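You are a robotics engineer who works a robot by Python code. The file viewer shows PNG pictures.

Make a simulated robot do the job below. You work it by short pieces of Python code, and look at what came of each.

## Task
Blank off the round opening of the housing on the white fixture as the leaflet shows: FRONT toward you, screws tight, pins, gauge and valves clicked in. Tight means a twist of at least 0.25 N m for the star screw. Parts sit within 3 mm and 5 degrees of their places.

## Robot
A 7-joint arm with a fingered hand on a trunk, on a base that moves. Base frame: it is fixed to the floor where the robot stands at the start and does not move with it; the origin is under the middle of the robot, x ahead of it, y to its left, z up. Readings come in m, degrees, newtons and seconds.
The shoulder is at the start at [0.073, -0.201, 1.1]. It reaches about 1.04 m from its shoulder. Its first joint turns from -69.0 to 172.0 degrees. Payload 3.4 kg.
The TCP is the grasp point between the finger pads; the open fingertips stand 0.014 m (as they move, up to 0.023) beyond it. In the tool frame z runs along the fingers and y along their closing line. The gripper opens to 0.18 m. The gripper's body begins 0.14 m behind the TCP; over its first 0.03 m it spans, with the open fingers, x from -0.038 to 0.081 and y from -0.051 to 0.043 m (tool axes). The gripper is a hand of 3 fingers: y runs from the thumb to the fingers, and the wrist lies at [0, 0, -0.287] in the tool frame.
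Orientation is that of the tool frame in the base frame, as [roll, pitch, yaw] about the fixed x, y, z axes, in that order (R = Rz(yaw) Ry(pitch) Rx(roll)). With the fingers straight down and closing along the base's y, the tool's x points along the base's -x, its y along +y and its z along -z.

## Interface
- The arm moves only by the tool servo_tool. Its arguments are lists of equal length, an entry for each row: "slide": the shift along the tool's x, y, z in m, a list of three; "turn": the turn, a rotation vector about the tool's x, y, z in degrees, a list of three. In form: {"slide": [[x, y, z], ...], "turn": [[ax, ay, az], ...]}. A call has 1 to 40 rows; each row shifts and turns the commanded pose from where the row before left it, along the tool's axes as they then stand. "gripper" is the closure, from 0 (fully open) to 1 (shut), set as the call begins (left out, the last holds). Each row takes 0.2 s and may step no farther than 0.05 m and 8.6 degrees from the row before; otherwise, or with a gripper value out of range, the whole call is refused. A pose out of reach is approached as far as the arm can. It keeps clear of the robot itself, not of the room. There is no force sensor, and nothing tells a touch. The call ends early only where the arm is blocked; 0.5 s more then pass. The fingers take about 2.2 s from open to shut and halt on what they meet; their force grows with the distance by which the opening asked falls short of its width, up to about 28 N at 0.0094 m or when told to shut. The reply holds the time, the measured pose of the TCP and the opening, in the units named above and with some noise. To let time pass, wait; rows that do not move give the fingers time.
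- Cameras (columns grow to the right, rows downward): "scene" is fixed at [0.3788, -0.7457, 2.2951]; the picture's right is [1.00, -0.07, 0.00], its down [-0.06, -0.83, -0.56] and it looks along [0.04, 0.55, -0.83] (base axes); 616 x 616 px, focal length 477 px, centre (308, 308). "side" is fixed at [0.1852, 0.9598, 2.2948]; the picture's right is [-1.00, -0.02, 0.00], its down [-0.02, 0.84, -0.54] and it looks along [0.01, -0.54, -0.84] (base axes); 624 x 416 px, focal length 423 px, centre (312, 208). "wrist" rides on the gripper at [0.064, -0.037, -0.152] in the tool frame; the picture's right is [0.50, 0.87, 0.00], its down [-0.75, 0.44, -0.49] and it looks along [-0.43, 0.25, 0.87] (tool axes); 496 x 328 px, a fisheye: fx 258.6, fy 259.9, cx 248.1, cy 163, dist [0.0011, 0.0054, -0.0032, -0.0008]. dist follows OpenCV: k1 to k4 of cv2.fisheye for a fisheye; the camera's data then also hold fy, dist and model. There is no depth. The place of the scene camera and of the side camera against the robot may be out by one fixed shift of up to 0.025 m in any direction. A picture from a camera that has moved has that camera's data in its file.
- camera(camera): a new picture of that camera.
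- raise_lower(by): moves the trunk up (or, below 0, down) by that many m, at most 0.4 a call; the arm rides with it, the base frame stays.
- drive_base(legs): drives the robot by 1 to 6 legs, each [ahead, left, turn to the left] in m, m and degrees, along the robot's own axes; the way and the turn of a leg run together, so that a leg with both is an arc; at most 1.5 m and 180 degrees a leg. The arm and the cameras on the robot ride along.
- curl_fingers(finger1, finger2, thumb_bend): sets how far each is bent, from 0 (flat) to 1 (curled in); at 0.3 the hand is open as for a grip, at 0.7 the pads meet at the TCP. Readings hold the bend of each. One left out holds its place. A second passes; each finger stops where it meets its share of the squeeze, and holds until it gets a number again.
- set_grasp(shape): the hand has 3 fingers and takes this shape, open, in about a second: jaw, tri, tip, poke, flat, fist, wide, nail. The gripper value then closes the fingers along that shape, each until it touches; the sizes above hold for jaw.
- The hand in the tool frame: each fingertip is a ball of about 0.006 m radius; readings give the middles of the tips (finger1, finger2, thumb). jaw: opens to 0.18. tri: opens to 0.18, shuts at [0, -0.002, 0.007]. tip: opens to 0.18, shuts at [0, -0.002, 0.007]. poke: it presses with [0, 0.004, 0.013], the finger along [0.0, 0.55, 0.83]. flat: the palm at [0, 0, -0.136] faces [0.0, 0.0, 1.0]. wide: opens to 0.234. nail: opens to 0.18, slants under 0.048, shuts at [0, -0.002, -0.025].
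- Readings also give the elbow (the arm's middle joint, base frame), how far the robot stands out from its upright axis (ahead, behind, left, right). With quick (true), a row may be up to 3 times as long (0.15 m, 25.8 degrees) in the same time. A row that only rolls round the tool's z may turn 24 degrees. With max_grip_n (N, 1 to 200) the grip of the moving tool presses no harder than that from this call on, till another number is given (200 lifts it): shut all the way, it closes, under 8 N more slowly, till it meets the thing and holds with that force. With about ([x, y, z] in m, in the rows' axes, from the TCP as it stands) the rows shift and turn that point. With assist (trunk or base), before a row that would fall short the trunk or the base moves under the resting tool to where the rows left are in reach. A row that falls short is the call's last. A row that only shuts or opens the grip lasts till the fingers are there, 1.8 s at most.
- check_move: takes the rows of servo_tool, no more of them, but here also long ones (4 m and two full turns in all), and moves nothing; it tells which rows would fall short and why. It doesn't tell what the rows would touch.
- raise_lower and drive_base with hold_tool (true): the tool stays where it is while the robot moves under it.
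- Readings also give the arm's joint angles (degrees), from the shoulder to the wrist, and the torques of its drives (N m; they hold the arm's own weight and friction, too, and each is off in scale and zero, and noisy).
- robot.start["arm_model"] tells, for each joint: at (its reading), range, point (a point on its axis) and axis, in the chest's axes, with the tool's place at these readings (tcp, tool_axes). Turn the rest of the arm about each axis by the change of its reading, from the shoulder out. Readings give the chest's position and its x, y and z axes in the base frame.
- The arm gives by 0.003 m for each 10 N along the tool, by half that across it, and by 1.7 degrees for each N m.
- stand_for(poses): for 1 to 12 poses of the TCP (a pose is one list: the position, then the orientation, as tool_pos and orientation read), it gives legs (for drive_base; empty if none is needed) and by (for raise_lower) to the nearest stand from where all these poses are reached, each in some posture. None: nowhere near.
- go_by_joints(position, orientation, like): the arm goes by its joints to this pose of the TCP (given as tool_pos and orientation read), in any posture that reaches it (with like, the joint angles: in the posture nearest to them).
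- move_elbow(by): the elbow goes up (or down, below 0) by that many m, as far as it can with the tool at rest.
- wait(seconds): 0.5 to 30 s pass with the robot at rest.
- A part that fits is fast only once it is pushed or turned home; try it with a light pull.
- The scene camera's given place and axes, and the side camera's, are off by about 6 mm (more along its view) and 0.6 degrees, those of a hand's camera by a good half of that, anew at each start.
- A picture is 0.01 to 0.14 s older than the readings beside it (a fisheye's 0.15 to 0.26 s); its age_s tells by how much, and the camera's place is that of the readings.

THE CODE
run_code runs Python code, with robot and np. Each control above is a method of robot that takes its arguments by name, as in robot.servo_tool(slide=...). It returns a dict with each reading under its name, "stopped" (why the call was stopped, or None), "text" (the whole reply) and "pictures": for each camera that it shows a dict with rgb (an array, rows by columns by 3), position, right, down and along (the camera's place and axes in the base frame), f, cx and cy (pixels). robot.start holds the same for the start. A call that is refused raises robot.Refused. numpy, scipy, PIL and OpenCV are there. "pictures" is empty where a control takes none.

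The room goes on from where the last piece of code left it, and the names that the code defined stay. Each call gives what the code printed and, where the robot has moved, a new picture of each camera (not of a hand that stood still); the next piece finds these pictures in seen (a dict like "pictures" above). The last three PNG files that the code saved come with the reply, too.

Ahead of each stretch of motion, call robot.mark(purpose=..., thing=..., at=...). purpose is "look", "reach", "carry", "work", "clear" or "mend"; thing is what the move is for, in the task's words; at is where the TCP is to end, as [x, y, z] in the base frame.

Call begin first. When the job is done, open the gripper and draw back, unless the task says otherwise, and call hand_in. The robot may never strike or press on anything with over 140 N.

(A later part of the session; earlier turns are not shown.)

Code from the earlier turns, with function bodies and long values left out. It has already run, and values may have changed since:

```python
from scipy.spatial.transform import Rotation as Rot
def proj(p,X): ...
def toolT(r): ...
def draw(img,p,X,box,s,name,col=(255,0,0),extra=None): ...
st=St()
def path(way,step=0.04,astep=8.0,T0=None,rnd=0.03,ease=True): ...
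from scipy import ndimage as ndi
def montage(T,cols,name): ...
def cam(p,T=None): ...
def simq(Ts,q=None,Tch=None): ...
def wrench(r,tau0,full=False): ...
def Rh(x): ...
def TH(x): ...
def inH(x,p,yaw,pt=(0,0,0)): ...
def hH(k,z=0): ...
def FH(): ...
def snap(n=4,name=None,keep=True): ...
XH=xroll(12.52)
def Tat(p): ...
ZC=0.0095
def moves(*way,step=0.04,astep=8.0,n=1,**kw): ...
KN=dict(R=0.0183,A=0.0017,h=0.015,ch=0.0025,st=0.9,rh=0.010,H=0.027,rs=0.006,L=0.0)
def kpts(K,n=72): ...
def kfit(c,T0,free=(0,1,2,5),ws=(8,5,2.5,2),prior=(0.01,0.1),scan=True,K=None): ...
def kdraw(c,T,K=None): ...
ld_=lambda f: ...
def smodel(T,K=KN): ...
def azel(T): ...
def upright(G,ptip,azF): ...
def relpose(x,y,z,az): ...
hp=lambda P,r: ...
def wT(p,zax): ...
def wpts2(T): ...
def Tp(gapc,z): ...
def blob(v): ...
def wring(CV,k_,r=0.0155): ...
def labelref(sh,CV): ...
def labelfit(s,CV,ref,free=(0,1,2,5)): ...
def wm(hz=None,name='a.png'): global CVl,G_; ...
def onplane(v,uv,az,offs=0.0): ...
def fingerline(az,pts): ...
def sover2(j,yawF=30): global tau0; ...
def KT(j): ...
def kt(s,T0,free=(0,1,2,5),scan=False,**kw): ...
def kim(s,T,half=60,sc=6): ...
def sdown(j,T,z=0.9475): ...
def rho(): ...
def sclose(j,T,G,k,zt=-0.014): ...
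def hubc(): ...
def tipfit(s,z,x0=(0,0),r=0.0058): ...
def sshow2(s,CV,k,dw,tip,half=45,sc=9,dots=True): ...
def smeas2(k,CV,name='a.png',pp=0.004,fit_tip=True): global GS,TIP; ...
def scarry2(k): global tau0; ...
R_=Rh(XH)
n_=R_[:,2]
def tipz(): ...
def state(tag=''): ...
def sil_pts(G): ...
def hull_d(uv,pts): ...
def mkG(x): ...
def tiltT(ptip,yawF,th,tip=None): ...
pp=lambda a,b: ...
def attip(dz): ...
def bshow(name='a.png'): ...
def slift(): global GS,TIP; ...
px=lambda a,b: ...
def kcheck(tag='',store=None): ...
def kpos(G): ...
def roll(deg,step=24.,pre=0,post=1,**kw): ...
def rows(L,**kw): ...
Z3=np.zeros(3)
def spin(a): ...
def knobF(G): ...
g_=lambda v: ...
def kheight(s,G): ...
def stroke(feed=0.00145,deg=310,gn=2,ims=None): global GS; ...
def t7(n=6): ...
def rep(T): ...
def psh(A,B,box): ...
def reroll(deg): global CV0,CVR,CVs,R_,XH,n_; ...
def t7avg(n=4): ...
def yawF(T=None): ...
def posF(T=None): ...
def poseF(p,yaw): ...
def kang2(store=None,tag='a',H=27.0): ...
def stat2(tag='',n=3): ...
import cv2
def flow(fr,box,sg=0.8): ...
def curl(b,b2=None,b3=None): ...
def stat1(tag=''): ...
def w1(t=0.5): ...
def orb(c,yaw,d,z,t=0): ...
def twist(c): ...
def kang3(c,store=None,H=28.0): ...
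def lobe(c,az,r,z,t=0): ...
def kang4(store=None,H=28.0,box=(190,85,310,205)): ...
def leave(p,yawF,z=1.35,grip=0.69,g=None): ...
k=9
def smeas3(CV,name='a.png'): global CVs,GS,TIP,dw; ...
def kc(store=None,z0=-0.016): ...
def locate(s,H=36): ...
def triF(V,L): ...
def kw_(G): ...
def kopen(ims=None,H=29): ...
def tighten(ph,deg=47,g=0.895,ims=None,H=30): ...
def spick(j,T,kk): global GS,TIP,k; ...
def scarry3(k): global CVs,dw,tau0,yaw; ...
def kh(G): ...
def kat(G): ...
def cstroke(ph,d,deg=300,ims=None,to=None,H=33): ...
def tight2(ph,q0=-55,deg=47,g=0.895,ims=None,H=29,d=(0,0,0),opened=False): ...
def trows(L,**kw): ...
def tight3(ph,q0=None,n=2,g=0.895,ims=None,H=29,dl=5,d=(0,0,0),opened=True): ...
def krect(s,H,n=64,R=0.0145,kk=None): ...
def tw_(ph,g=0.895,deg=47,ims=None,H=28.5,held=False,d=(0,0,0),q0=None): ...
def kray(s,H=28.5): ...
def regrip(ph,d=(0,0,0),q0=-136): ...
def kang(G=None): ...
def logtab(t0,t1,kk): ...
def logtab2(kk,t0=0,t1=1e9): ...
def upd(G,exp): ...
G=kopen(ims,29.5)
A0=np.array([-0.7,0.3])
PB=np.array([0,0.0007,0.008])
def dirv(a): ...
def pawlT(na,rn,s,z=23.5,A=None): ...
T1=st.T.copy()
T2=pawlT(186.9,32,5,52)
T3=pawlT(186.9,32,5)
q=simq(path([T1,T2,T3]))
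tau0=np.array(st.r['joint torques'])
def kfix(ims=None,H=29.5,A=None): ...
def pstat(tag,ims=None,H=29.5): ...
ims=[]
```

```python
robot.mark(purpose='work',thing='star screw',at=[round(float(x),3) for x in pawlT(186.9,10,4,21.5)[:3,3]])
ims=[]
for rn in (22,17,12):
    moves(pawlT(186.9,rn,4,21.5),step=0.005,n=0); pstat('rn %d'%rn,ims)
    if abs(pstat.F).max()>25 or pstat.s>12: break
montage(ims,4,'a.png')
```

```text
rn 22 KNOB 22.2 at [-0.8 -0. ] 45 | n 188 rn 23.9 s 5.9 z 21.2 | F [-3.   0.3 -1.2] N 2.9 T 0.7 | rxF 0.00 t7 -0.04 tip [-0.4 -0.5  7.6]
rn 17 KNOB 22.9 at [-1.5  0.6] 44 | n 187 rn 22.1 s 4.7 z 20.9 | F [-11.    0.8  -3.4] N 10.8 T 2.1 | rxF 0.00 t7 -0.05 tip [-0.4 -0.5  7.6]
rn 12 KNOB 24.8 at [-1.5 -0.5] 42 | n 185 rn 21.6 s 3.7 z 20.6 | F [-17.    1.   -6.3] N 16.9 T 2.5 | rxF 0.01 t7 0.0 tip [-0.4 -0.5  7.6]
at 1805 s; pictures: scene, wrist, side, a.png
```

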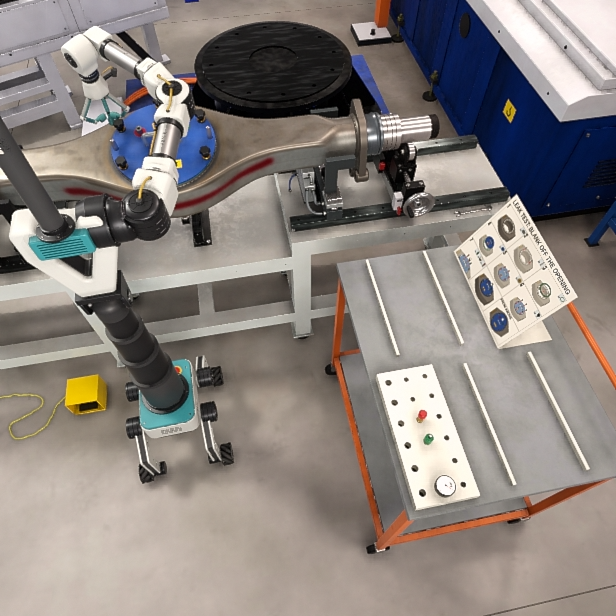

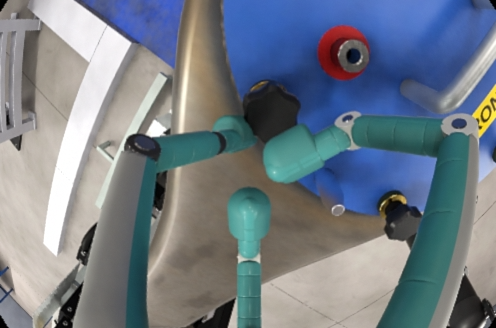

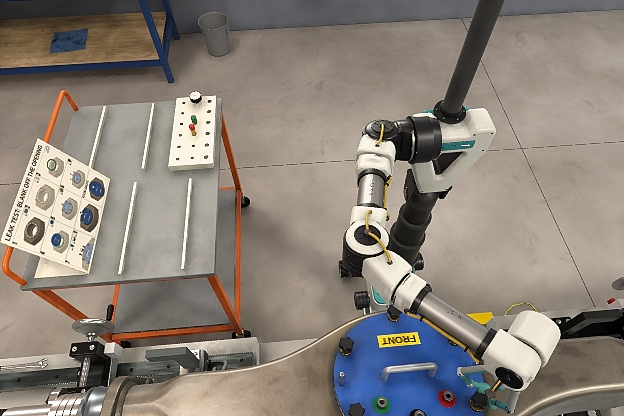

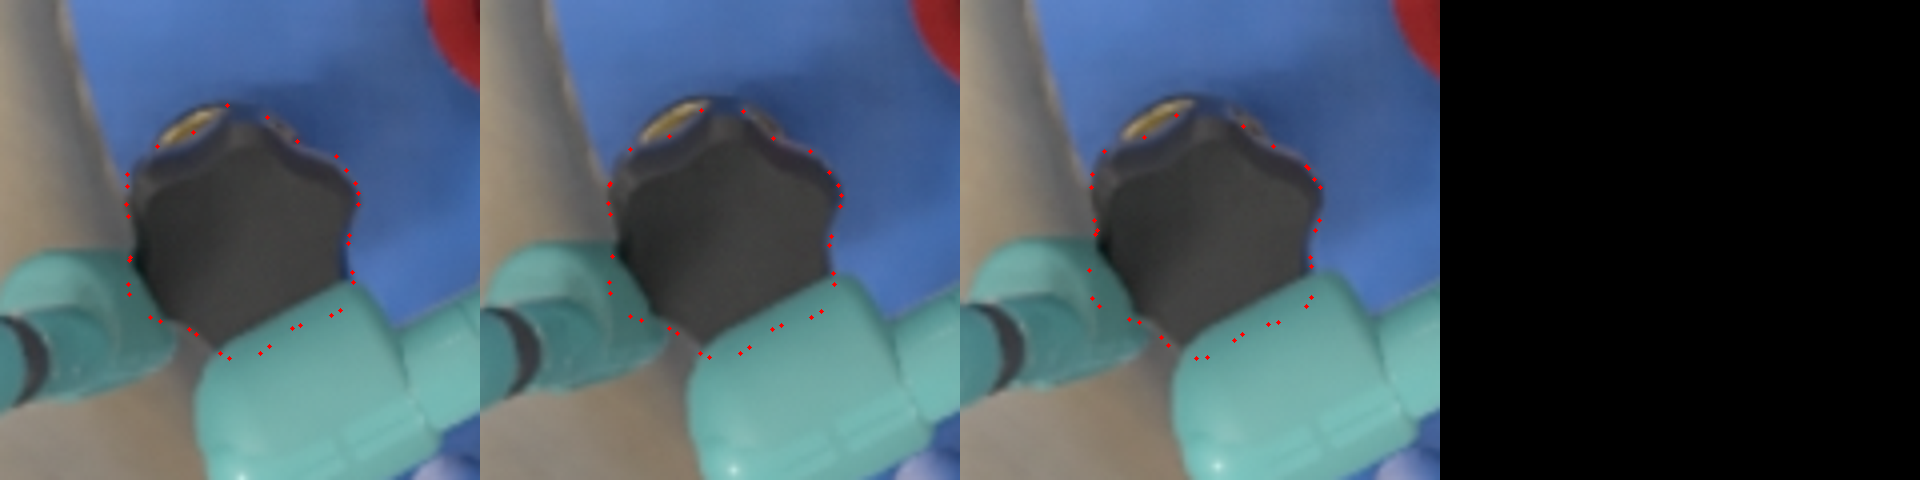

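```python
ims=[]
for s_ in (7,10,13):
    moves(pawlT(186.9,11,s_,21.5),step=0.005,n=0); pstat('s %d'%s_,ims)
    if abs(pstat.F).max()>25: break
montage(ims,4,'a.png')
```

```text
s 7 KNOB 30.6 at [-1.5 -0.4] 33 | n 179 rn 21.5 s 5.6 z 20.0 | F [-14.7   0.8  -6.1] N 14.7 T 0.6 | rxF 0.07 t7 0.06 tip [-0.4 -0.5  7.6]
s 10 KNOB 33.5 at [-1.1  0.4] 37 | n 177 rn 21.2 s 6.8 z 22.4 | F [-13.5   0.6  -4.3] N 13.5 T -0.2 | rxF 0.10 t7 -0.02 tip [-0.4 -0.5  7.6]
s 13 KNOB 36.4 at [-1.3 -0.3] 33 | n 174 rn 22.0 s 9.3 z 21.8 | F [-12.8   1.   -4.8] N 12.9 T -0.4 | rxF 0.13 t7 0.02 tip [-0.4 -0.5  7.6]
at 1810 s; pictures: scene, wrist, side, a.png
```

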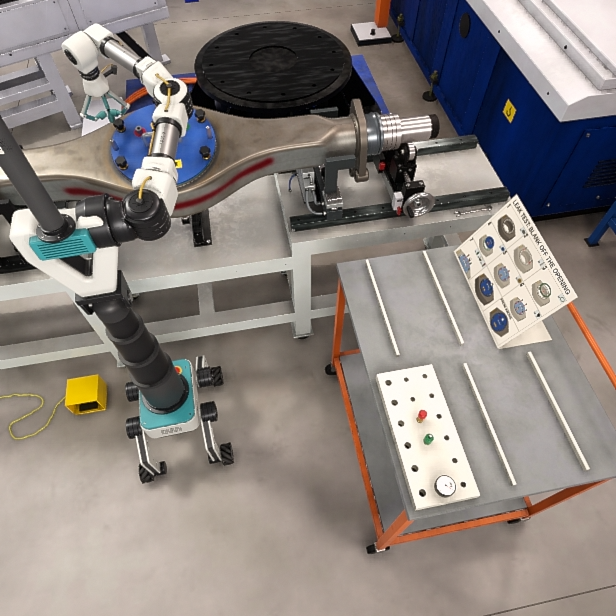

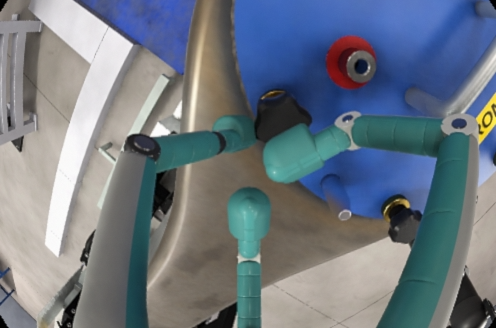

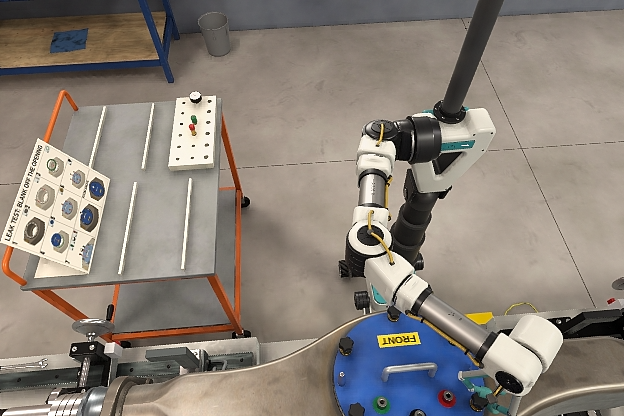

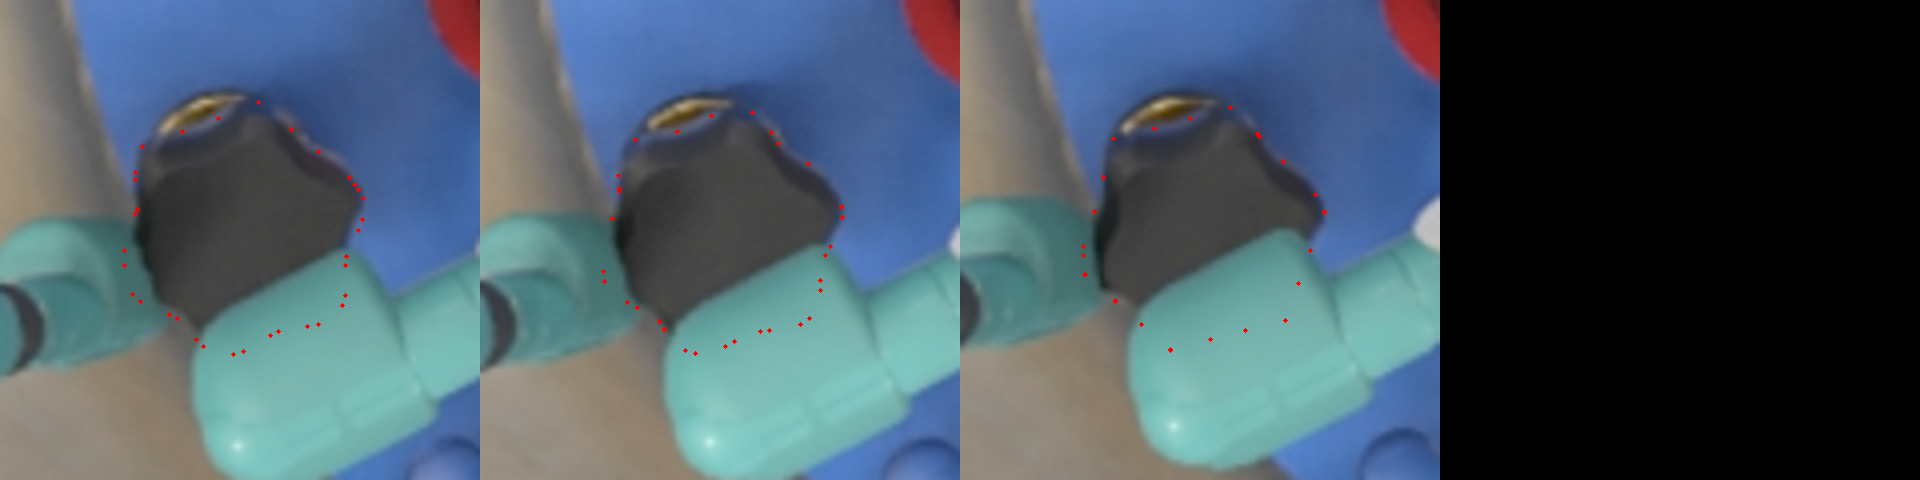

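```python
ims=[]; A0=np.array([-1.2,0.])
for rn in (9.5,6,2.5):
    na=pstat.na-2; moves(pawlT(na,rn,9,21.5),step=0.005,n=0); pstat('rn %.1f'%rn,ims)
    if abs(pstat.F).max()>34 or pstat.s>11.5 or pstat.s<0: break
montage(ims,4,'a.png')
```

```text
rn 9.5 KNOB 47.1 at [-0.6  2. ] 42 | n 163 rn 23.0 s 3.9 z 22.0 | F [-19.    5.4  -6.4] N 19.7 T -0.5 | rxF 0.09 t7 0.04 tip [-0.4 -0.5  7.6]
rn 6.0 KNOB 44.6 at [-1.5  0.3] 38 | n 165 rn 20.7 s 9.5 z 22.0 | F [-24.8  11.3  -8.8] N 26.8 T 4.7 | rxF 0.16 t7 0.06 tip [-0.4 -0.5  7.6]
rn 2.5 KNOB 51.2 at [-1.9  1.1] 41 | n 159 rn 20.2 s 7.0 z 23.4 | F [-24.4  10.3  -6.8] N 26.4 T 0.8 | rxF 0.17 t7 0.05 tip [-0.4 -0.5  7.6]
at 1816 s; pictures: scene, wrist, side, a.png
```

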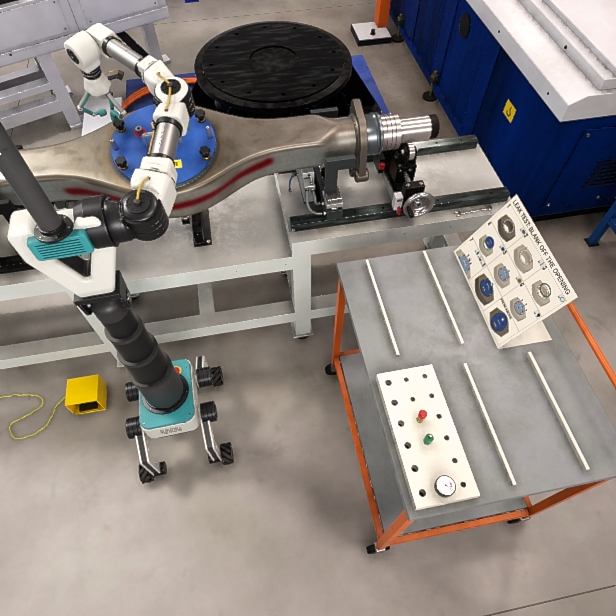

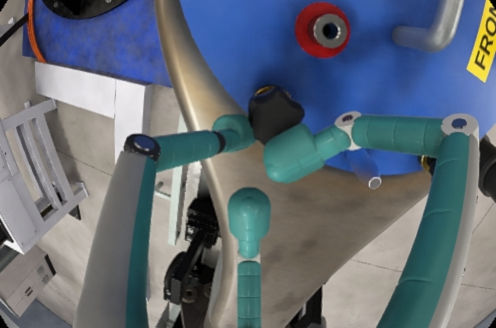

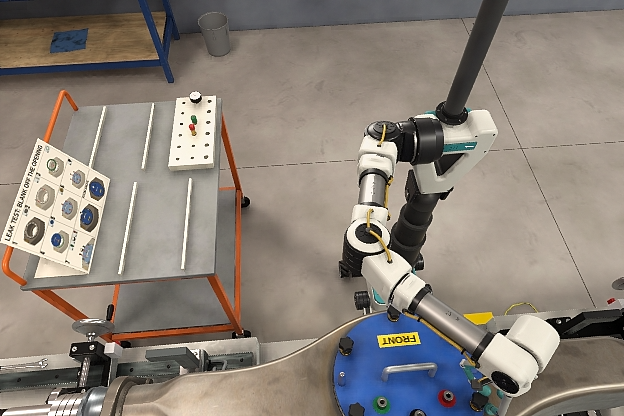

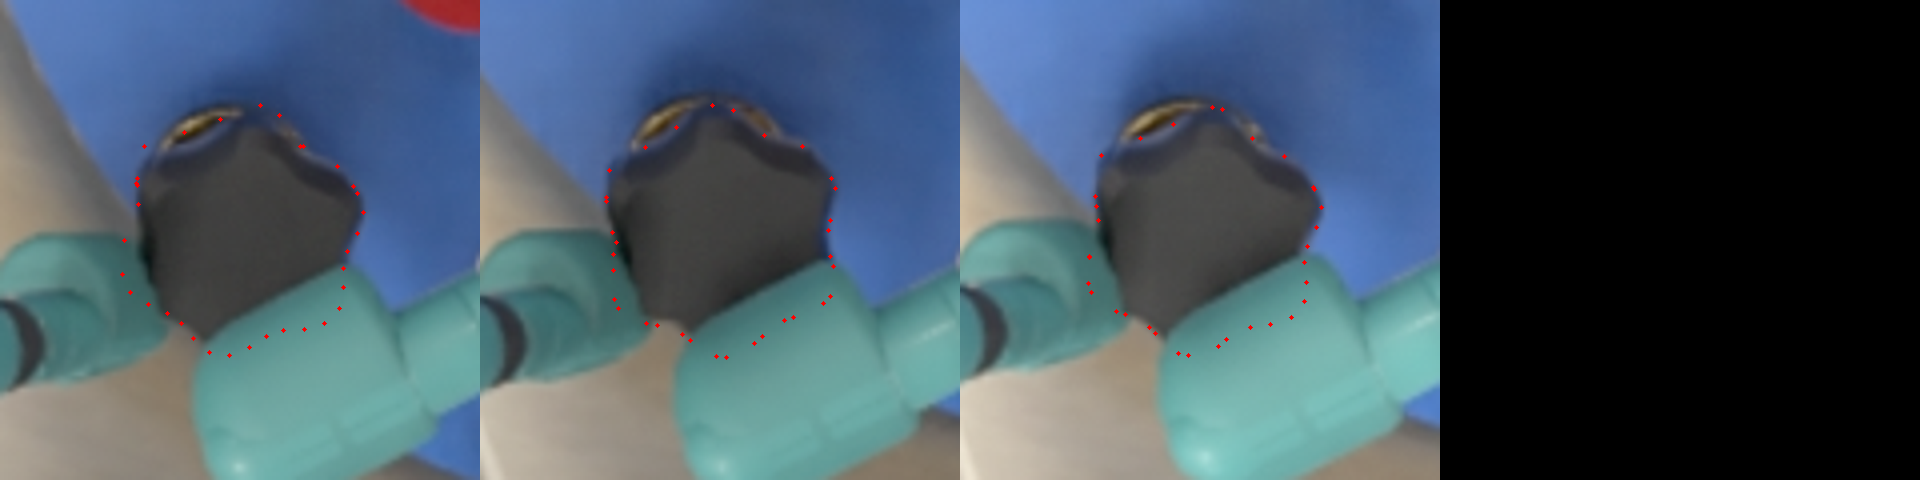

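```python
ims=[]
for rn in (-1.5,-5.5):
    na=pstat.na-2; moves(pawlT(na,rn,9.7,21.5),step=0.005,n=0); pstat('rn %.1f'%rn,ims)
    if abs(pstat.F).max()>40 or pstat.s>11.5 or pstat.s<0 or np.hypot(*(kfix.at-A0))>3.5: break
montage(ims,4,'a.png')
```

```text
rn -1.5 KNOB 3.3 at [-1.7  1.2] 42 | n 147 rn 19.8 s 6.1 z 21.9 | F [-30.7  18.2  -6.4] N 35.7 T -1.7 | rxF 0.25 t7 0.1 tip [-0.7 -1.2  8.5]
rn -5.5 KNOB 18.4 at [-1.9  0.4] 46 | n 132 rn 17.9 s 5.7 z 23.3 | F [-46.   37.9 -10.1] N 58.9 T -9.3 | rxF 0.50 t7 0.14 tip [ 0.2 -1.7  8.3]
at 1823 s; pictures: scene, wrist, side, a.png
```

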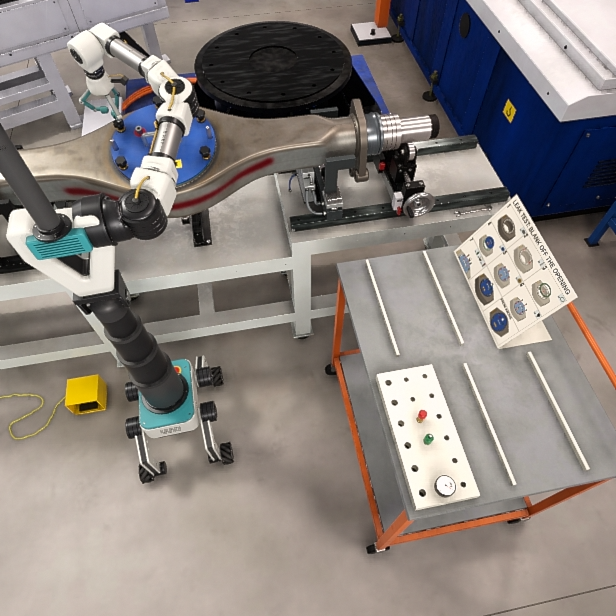

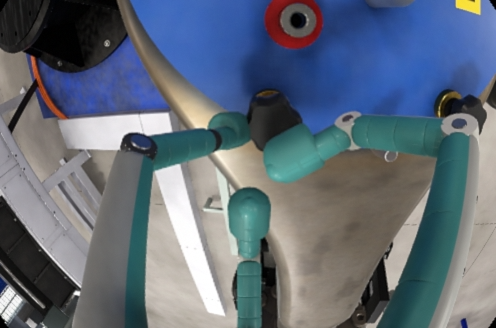

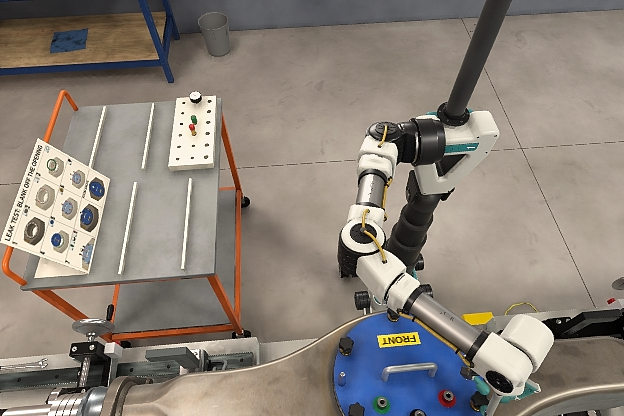

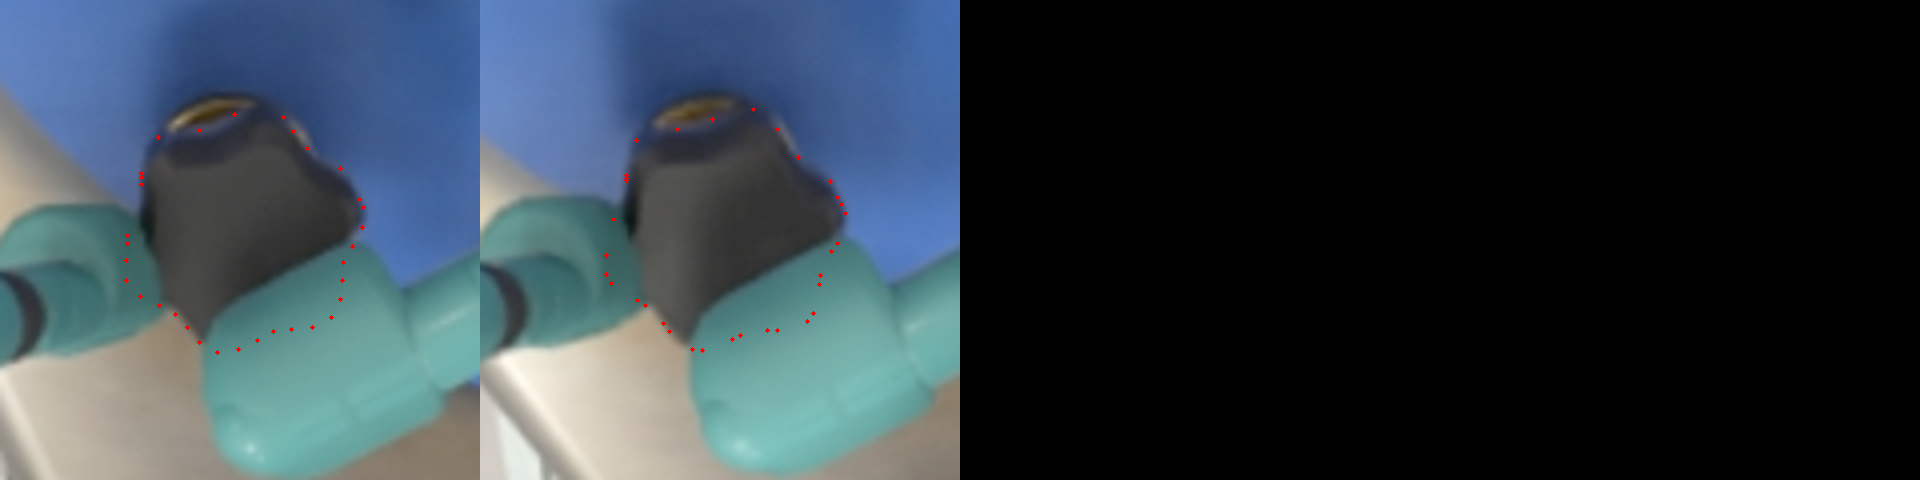

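```python
ims=[]; na=pstat.na+3
moves(pawlT(na,12,6,21.5),pawlT(na,33,5,22),step=0.007,n=2); pstat('off',ims); montage(ims,4,'a.png')
```

```text
off KNOB 37.9 at [-2.1  0.3] 83 | n 112 rn 31.4 s -6.1 z 21.9 | F [ 0.2 -0.   0.1] N -0.1 T 0.2 | rxF -0.00 t7 -0.02 tip [ 0.1 -0.6  7.3]
at 1828 s; pictures: scene, wrist, side, a.png
```

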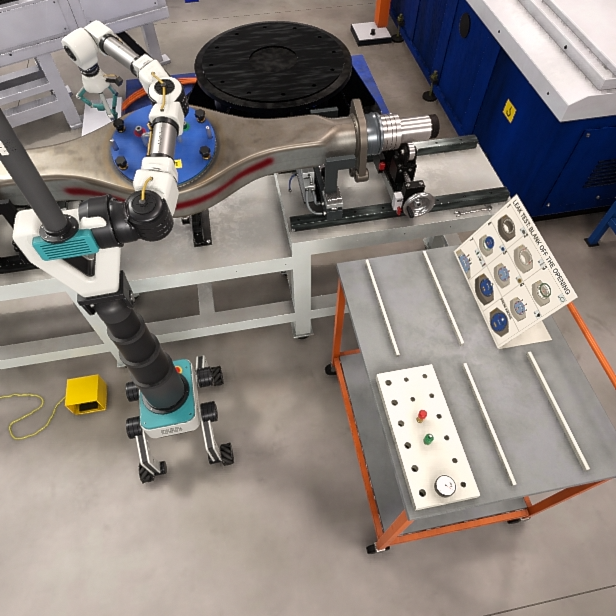

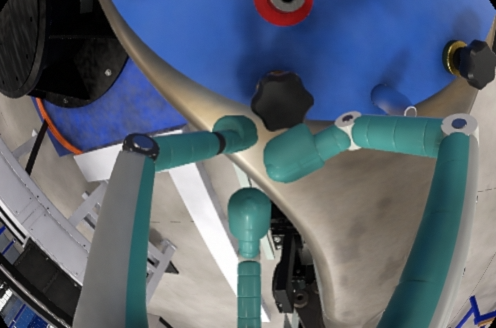

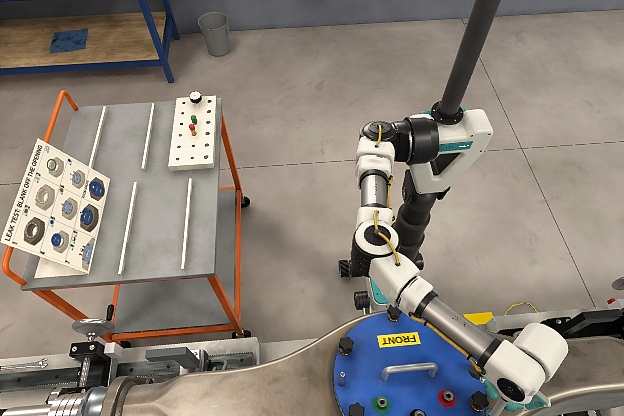

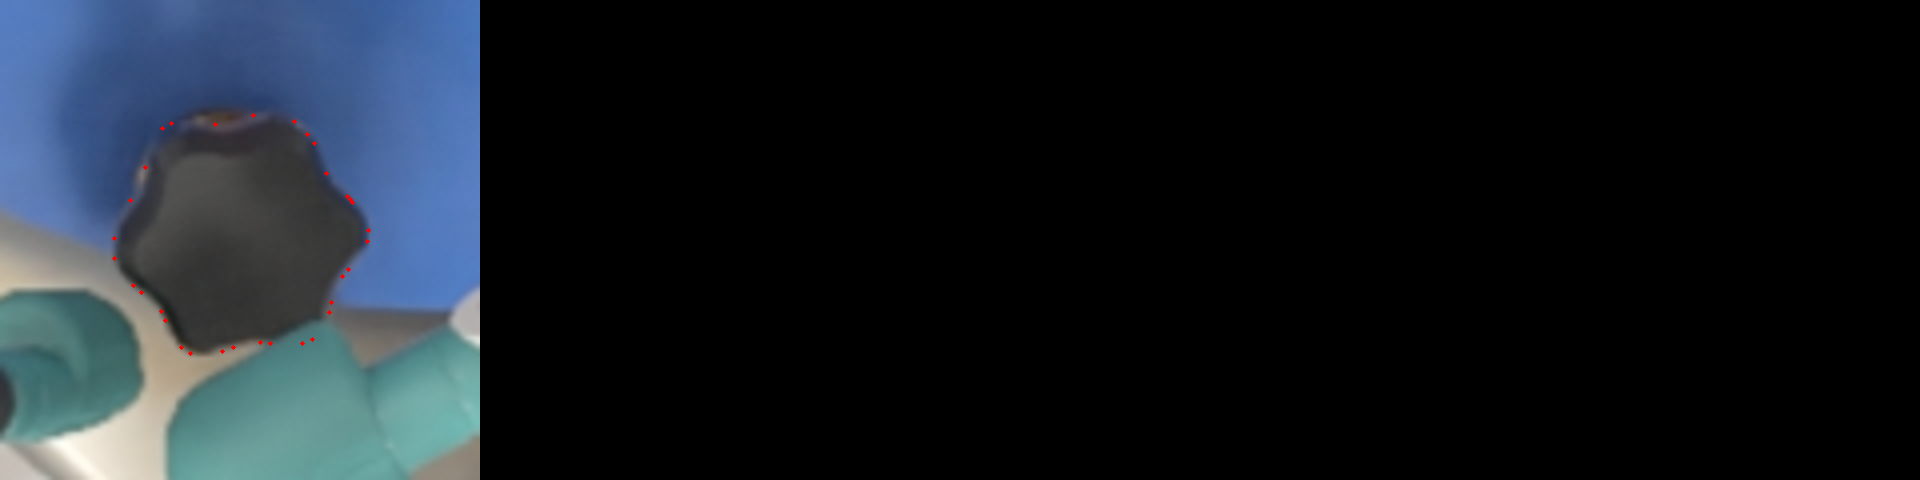

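```python
ims=[]; A0=np.array([-1.5,0.2])
moves(pawlT(153,33,6,21.5),pawlT(172,31,8,21.5),pawlT(172,15,8,21.5),step=0.006,n=0); pstat('rn 15',ims)
for rn in (9,3):
    moves(pawlT(172,rn,8.5,21.5),step=0.006,n=0); pstat('rn %.1f'%rn,ims)
    if abs(pstat.F).max()>40 or pstat.s>11.5 or pstat.s<0: break
montage(ims,4,'a.png')
```

```text
rn 15 KNOB 37.8 at [-1.7  0.3] 39 | n 172 rn 22.0 s 9.0 z 19.9 | F [-9.3  2.6 -4.3] N 9.6 T 1.3 | rxF 0.06 t7 -0.02 tip [ 0.1 -0.6  7.3]
rn 9.0 KNOB 37.9 at [-1.4  1.2] 39 | n 172 rn 21.0 s 8.5 z 20.4 | F [-18.2   4.5  -7.4] N 18.7 T 1.9 | rxF 0.12 t7 0.02 tip [ 0.1 -0.6  7.3]
rn 3.0 KNOB 35.7 at [-2.1 -1.5] 41 | n 174 rn 20.1 s 8.8 z 21.5 | F [-21.8   6.1  -7.6] N 22.3 T 3.9 | rxF 0.12 t7 0.1 tip [ 0.1 -0.6  7.3]
at 1832 s; pictures: scene, wrist, side, a.png
```

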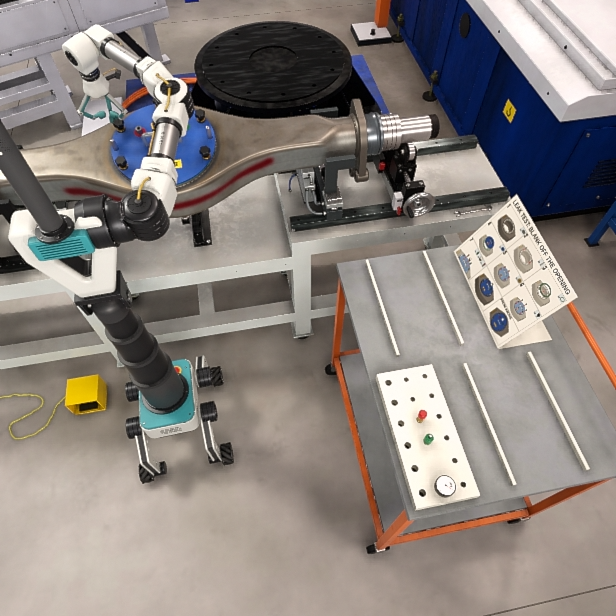

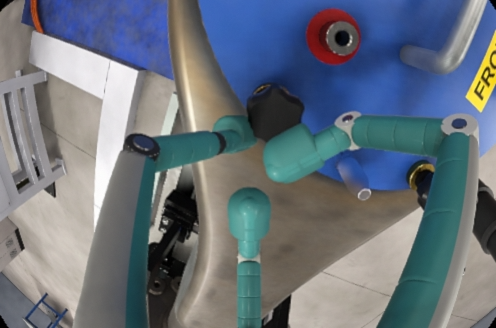

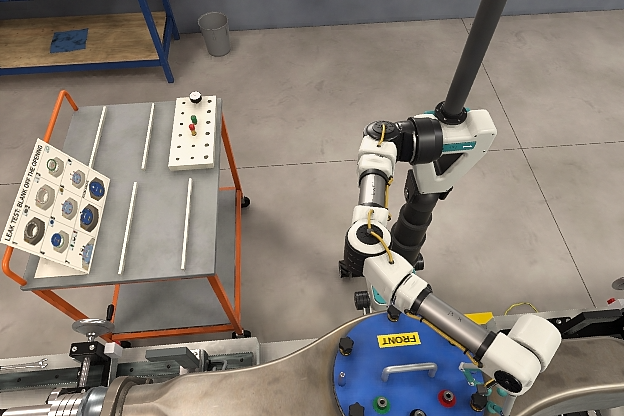

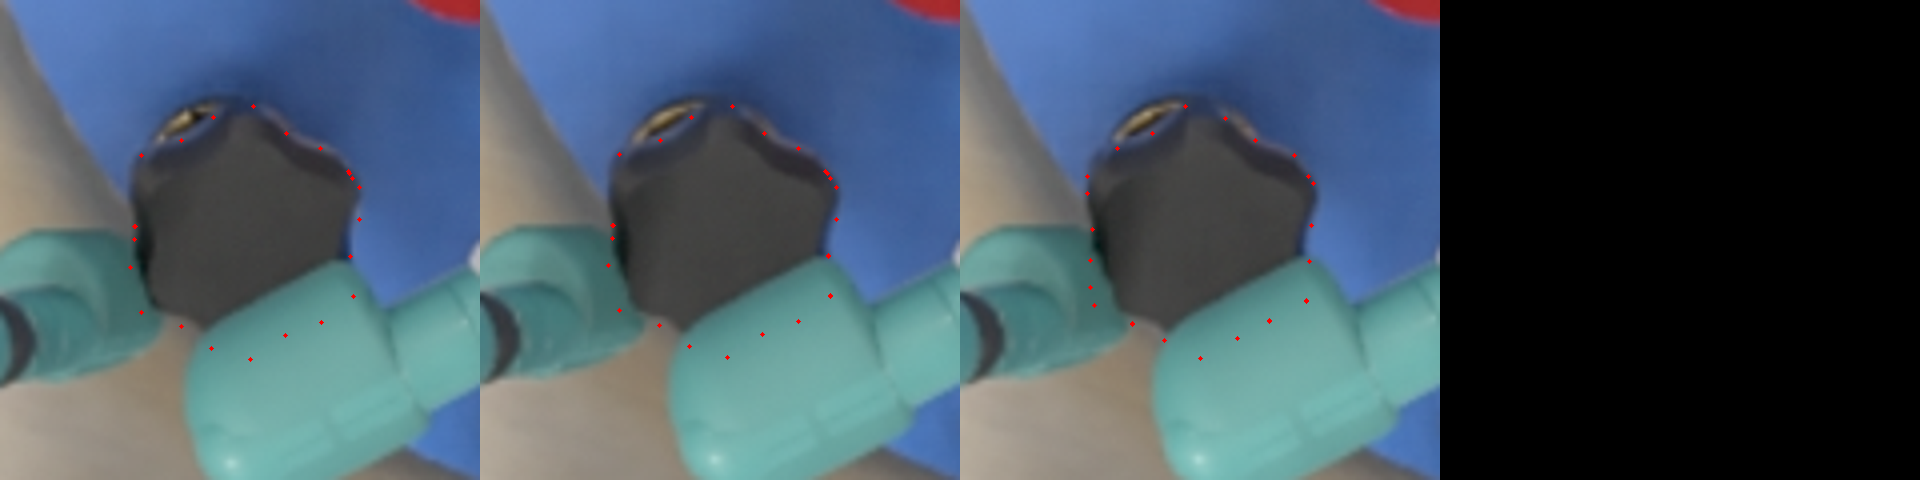

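```python
ims=[]
for rn,s_ in ((-4,10.5),(-9,11.5)):
    moves(pawlT(172,rn,s_,21.5),step=0.006,n=0); pstat('rn %.1f'%rn,ims)
    if abs(pstat.F).max()>42 or pstat.s>11.5 or pstat.s<0: break
montage(ims,4,'a.png')
```

```text
rn -4.0 KNOB 39.2 at [-1.  -0.4] 39 | n 171 rn 20.3 s 7.2 z 21.4 | F [-36.8  10.2 -12.8] N 38.0 T 4.2 | rxF 0.19 t7 0.05 tip [ 0.1 -0.6  7.3]
rn -9.0 KNOB 46.1 at [0.2 1.2] 40 | n 164 rn 21.3 s 3.1 z 21.0 | F [-45.   12.  -15.7] N 46.6 T -0.9 | rxF 0.17 t7 0.02 tip [ 0.1 -0.6  7.3]
at 1833 s; pictures: scene, wrist, side, a.png
```

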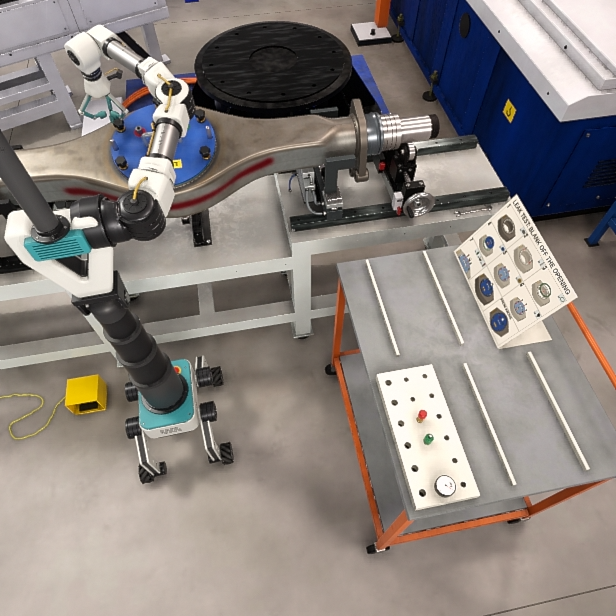

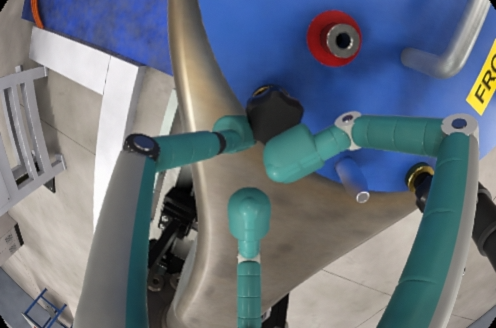

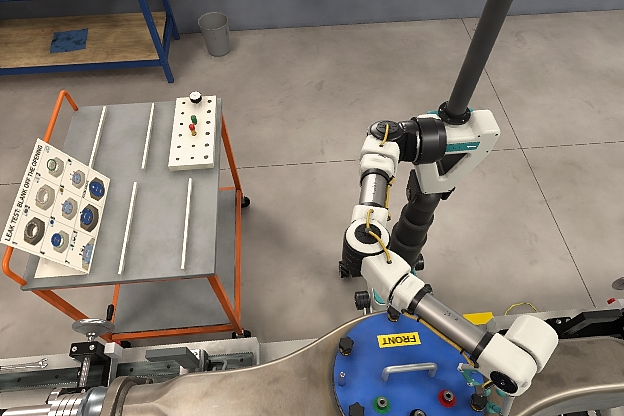

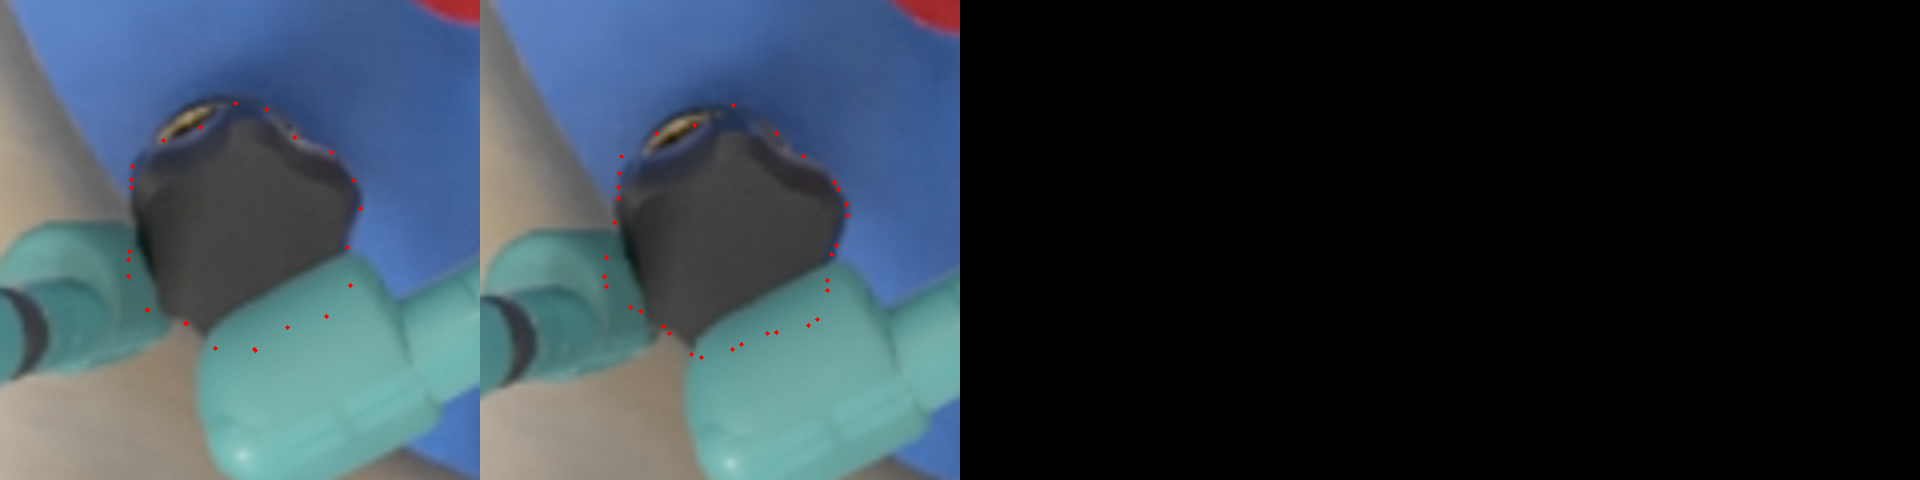

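```python
def kmask(c,T,box,S=4):
    P=kpts(KN); uv=proj(c,P.reshape(-1,3)@T[:3,:3].T+T[:3,3]).reshape(P.shape[:2]+(2,)); x0,y0,x1,y1=box
    m=np.zeros(((y1-y0)*S,(x1-x0)*S),np.uint8); W=np.round(((uv-[x0,y0]+0.5)*S-0.5)*16).astype(np.int32); n=P.shape[1]
    for i in (0,2,4): cv2.fillPoly(m,[W[i]],255,shift=4)
    for j in range(n): cv2.fillConvexPoly(m,np.array([W[0,j],W[0,(j+1)%n],W[4,(j+1)%n],W[4,j]]),255,shift=4)
    return cv2.GaussianBlur(cv2.resize(m.astype(np.float32)/255,(x1-x0,y1-y0),interpolation=cv2.INTER_AREA),(0,0),0.8)
def kreg(s,a0,A=None,H=29.5,kk=None,show=None):
    A=A0 if A is None else A; kk=k if kk is None else kk; c=cam(s,s['Tm'])
    def TT(x):
        T=np.eye(4); T[:3,:3]=R_@Rot.from_euler('z',-x[2],degrees=True).as_matrix(); T[:3,3]=(TH(XH)@np.r_[hH(kk,ZC+0.008)+np.r_[x[:2],H]/1000,1])[:3]; return T
    uv=proj(c,TT(np.r_[A,0])[:3,3][None])[0].astype(int); box=(max(uv[0]-50,0),max(uv[1]-50,0),min(uv[0]+50,496),min(uv[1]+50,328))
    I=s['rgb'][box[1]:box[3],box[0]:box[2]].astype(np.float32); R,G_,B=I[...,0],I[...,1],I[...,2]
    teal=ndi.binary_dilation((G_-R>12)&(G_>B-12),iterations=2); V=I.max(2)
    a=np.linspace(0,2*np.pi,40); ring_=np.c_[18.5*np.cos(a),18.5*np.sin(a),0*a-H]/1000
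    wm=np.zeros(R.shape,np.uint8)
    for dz in (0,-0.008): cv2.fillPoly(wm,[np.round(proj(c,(ring_+[0,0,dz])@R_.T+TT(np.r_[A,0])[:3,3])-box[:2]).astype(np.int32)],1)
    m0=kmask(c,TT(np.r_[A,a0]),box); ok=~teal&(wm==0)
    ins=ndi.binary_erosion(m0>0.99,iterations=5)&~teal; vk=np.median(V[ins]); out=(~ndi.binary_dilation(m0>0.01,iterations=4))&ok
    idx=ndi.distance_transform_edt(~out,return_distances=False,return_indices=True); vb=cv2.GaussianBlur(V[tuple(idx)],(0,0),2)
    t=np.clip((vb-V)/np.maximum(vb-vk,15),0,1); ok&=(vb-vk>20)
    f=lambda x:(kmask(c,TT(x),box)-t)[ok]; best=None
    for da in (0,-15,15,30):
        x=np.r_[A,a0+da].astype(float)
        for it in range(8):
            r=f(x); J=np.array([(f(x+d)-f(x-d))/(2*d.sum()) for d in np.diag([0.3,0.3,1.5])]).T; x=x-np.clip(np.linalg.lstsq(J,r,rcond=None)[0],[-1.5,-1.5,-6],[1.5,1.5,6])
        e=(f(x)**2).sum()
        if best is None or e<best[0]: best=(e,x)
    x=best[1]; kreg.e=best[0]
    if show is not None: show.append(draw(np.clip((s['rgb']/255.)**0.7*255,0,255).astype(np.uint8),c,kdraw(c,TT(x),KN),(uv[0]-50,uv[1]-50,uv[0]+50,uv[1]+50),4,None))
    return x[:2],x[2]%60
vs=[v for v in st.views if v['name']=='kf']; sh=[]
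for v in vs:
    A_,a=kreg(v,30,show=sh); r=v['rd']; b=posF(v['Tm']@Tat(np.array(r['fingertips'])[2])); W=wrench(r,tau0,full=True)[0]; F=Rh(XH).T@wrench(r,tau0)[0]; Ff=Rh(XH).T@W[:3]; Mf=Rh(XH).T@W[3:]
    d=b[:2]-A_; az=np.degrees(np.arctan2(d[1],d[0])); na=(30-a)+60*np.round((az-(30-a))/60); dt=posF(v['Tm'])[:2]-A_
    print(r['time_s'],'a %.1f e %.0f'%(a,kreg.e),A_.round(1),'rn %.1f s %.1f'%(d@dirv(na),d@dirv(na-90)),'F',F.round(1),'rxF %.2f'%((d[0]*F[1]-d[1]*F[0])/1000),'| full',Ff.round(1),Mf.round(2),'tq %.2f'%((dt[0]*Ff[1]-dt[1]*Ff[0])/1000+Mf[2]))
montage(sh[-12:],4,'a.png')
```

```text
1799.6 a 22.7 e 40 [0.2 0.9] rn 30.6 s 6.0 F [0. 0. 0.] rxF -0.00 | full [0. 0. 0.] [0. 0. 0.] tq 0.00
1800.5 a 22.9 e 16 [-1.3 -0.1] rn 23.4 s 5.6 F [-3.   0.3 -1.2] rxF 0.00 | full [-3.6  1.2 -1.2] [-0.27 -0.19  0.03] tq 0.01
1802.4 a 23.6 e 16 [-1.  1.] rn 22.7 s 4.1 F [-11.    0.8  -3.4] rxF -0.00 | full [-15.6   6.5  -3.3] [-1.63 -1.4   0.02] tq -0.11
1804.2 a 24.4 e 17 [-1.5 -0.3] rn 21.7 s 3.6 F [-17.    1.   -6.3] rxF 0.00 | full [-23.    7.   -5.9] [-1.71 -1.81  0.07] tq -0.06
1808.0 a 30.5 e 12 [-1.1  0.6] rn 21.8 s 4.6 F [-14.7   0.8  -6.1] rxF 0.05 | full [-22.9   8.6  -5.4] [-2.18 -2.52  0.14] tq 0.05
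1808.7 a 37.0 e 10 [-0.5  1.4] rn 22.0 s 4.4 F [-13.5   0.6  -4.3] rxF 0.08 | full [-22.4   7.7  -3.4] [-1.97 -2.8   0.05] tq 0.03
1809.5 a 37.9 e 12 [-0.7  0.7] rn 22.7 s 7.7 F [-12.8   1.   -4.8] rxF 0.12 | full [-18.3   7.1  -4.4] [-1.71 -1.67  0.09] tq 0.13
1811.5 a 40.8 e 10 [-1.6  1.1] rn 21.6 s 7.5 F [-19.    5.4  -6.4] rxF 0.11 | full [-27.5  13.7  -5.7] [-2.33 -2.63  0.1 ] tq 0.14
1813.1 a 45.3 e 7 [-0.7  0.8] rn 21.5 s 8.5 F [-24.8  11.3  -8.8] rxF 0.14 | full [-29.6  14.1  -8. ] [-0.74 -1.54  0.13] tq 0.27
1815.2 a 52.3 e 6 [-1.5  1.3] rn 20.6 s 6.2 F [-24.4  10.3  -6.8] rxF 0.16 | full [-39.7  22.7  -5.1] [-3.4  -4.82  0.13] tq 0.28
1819.8 a 2.2 e 4 [-1.7  1.2] rn 19.6 s 6.4 F [-30.7  18.2  -6.4] rxF 0.25 | full [-45.6  31.1  -4.7] [-3.56 -4.66  0.19] tq 0.45
1822.0 a 19.7 e 6 [-1.5  0.5] rn 18.2 s 5.0 F [-46.   37.9 -10.1] rxF 0.48 | full [-51.2  43.5  -9.6] [-1.57 -1.61  0.21] tq 0.62
1827.5 a 37.4 e 17 [-2.   0.4] rn 31.4 s -5.9 F [ 0.2 -0.   0.1] rxF -0.00 | full [ 4.3 -5.5 -0.1] [1.55 1.23 0.06] tq 0.04
1829.6 a 37.7 e 12 [-0.9  1.3] rn 22.7 s 8.0 F [-9.3  2.6 -4.3] rxF 0.05 | full [-11.7   4.8  -4.1] [-0.6  -0.75  0.05] tq 0.06
1830.5 a 39.3 e 10 [-0.6  1.8] rn 21.8 s 7.2 F [-18.2   4.5  -7.4] rxF 0.10 | full [-25.4  10.7  -6.7] [-1.71 -2.23  0.09] tq 0.12
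1831.4 a 38.4 e 12 [-1.4 -0.8] rn 21.1 s 7.1 F [-21.8   6.1  -7.6] rxF 0.10 | full [-31.8  13.7  -6.4] [-2.07 -3.14  0.17] tq 0.20
1832.4 a 39.7 e 10 [-0.9 -0.3] rn 20.4 s 6.9 F [-36.8  10.2 -12.8] rxF 0.18 | full [-48.6  22.7 -12. ] [-3.49 -3.62  0.14] tq 0.18
1833.1 a 40.0 e 9 [-0.8  0.3] rn 20.0 s 6.5 F [-45.   12.  -15.7] rxF 0.22 | full [-63.9  30.2 -14. ] [-5.07 -5.86  0.19] tq 0.22
at 1833 s; pictures: a.png
```

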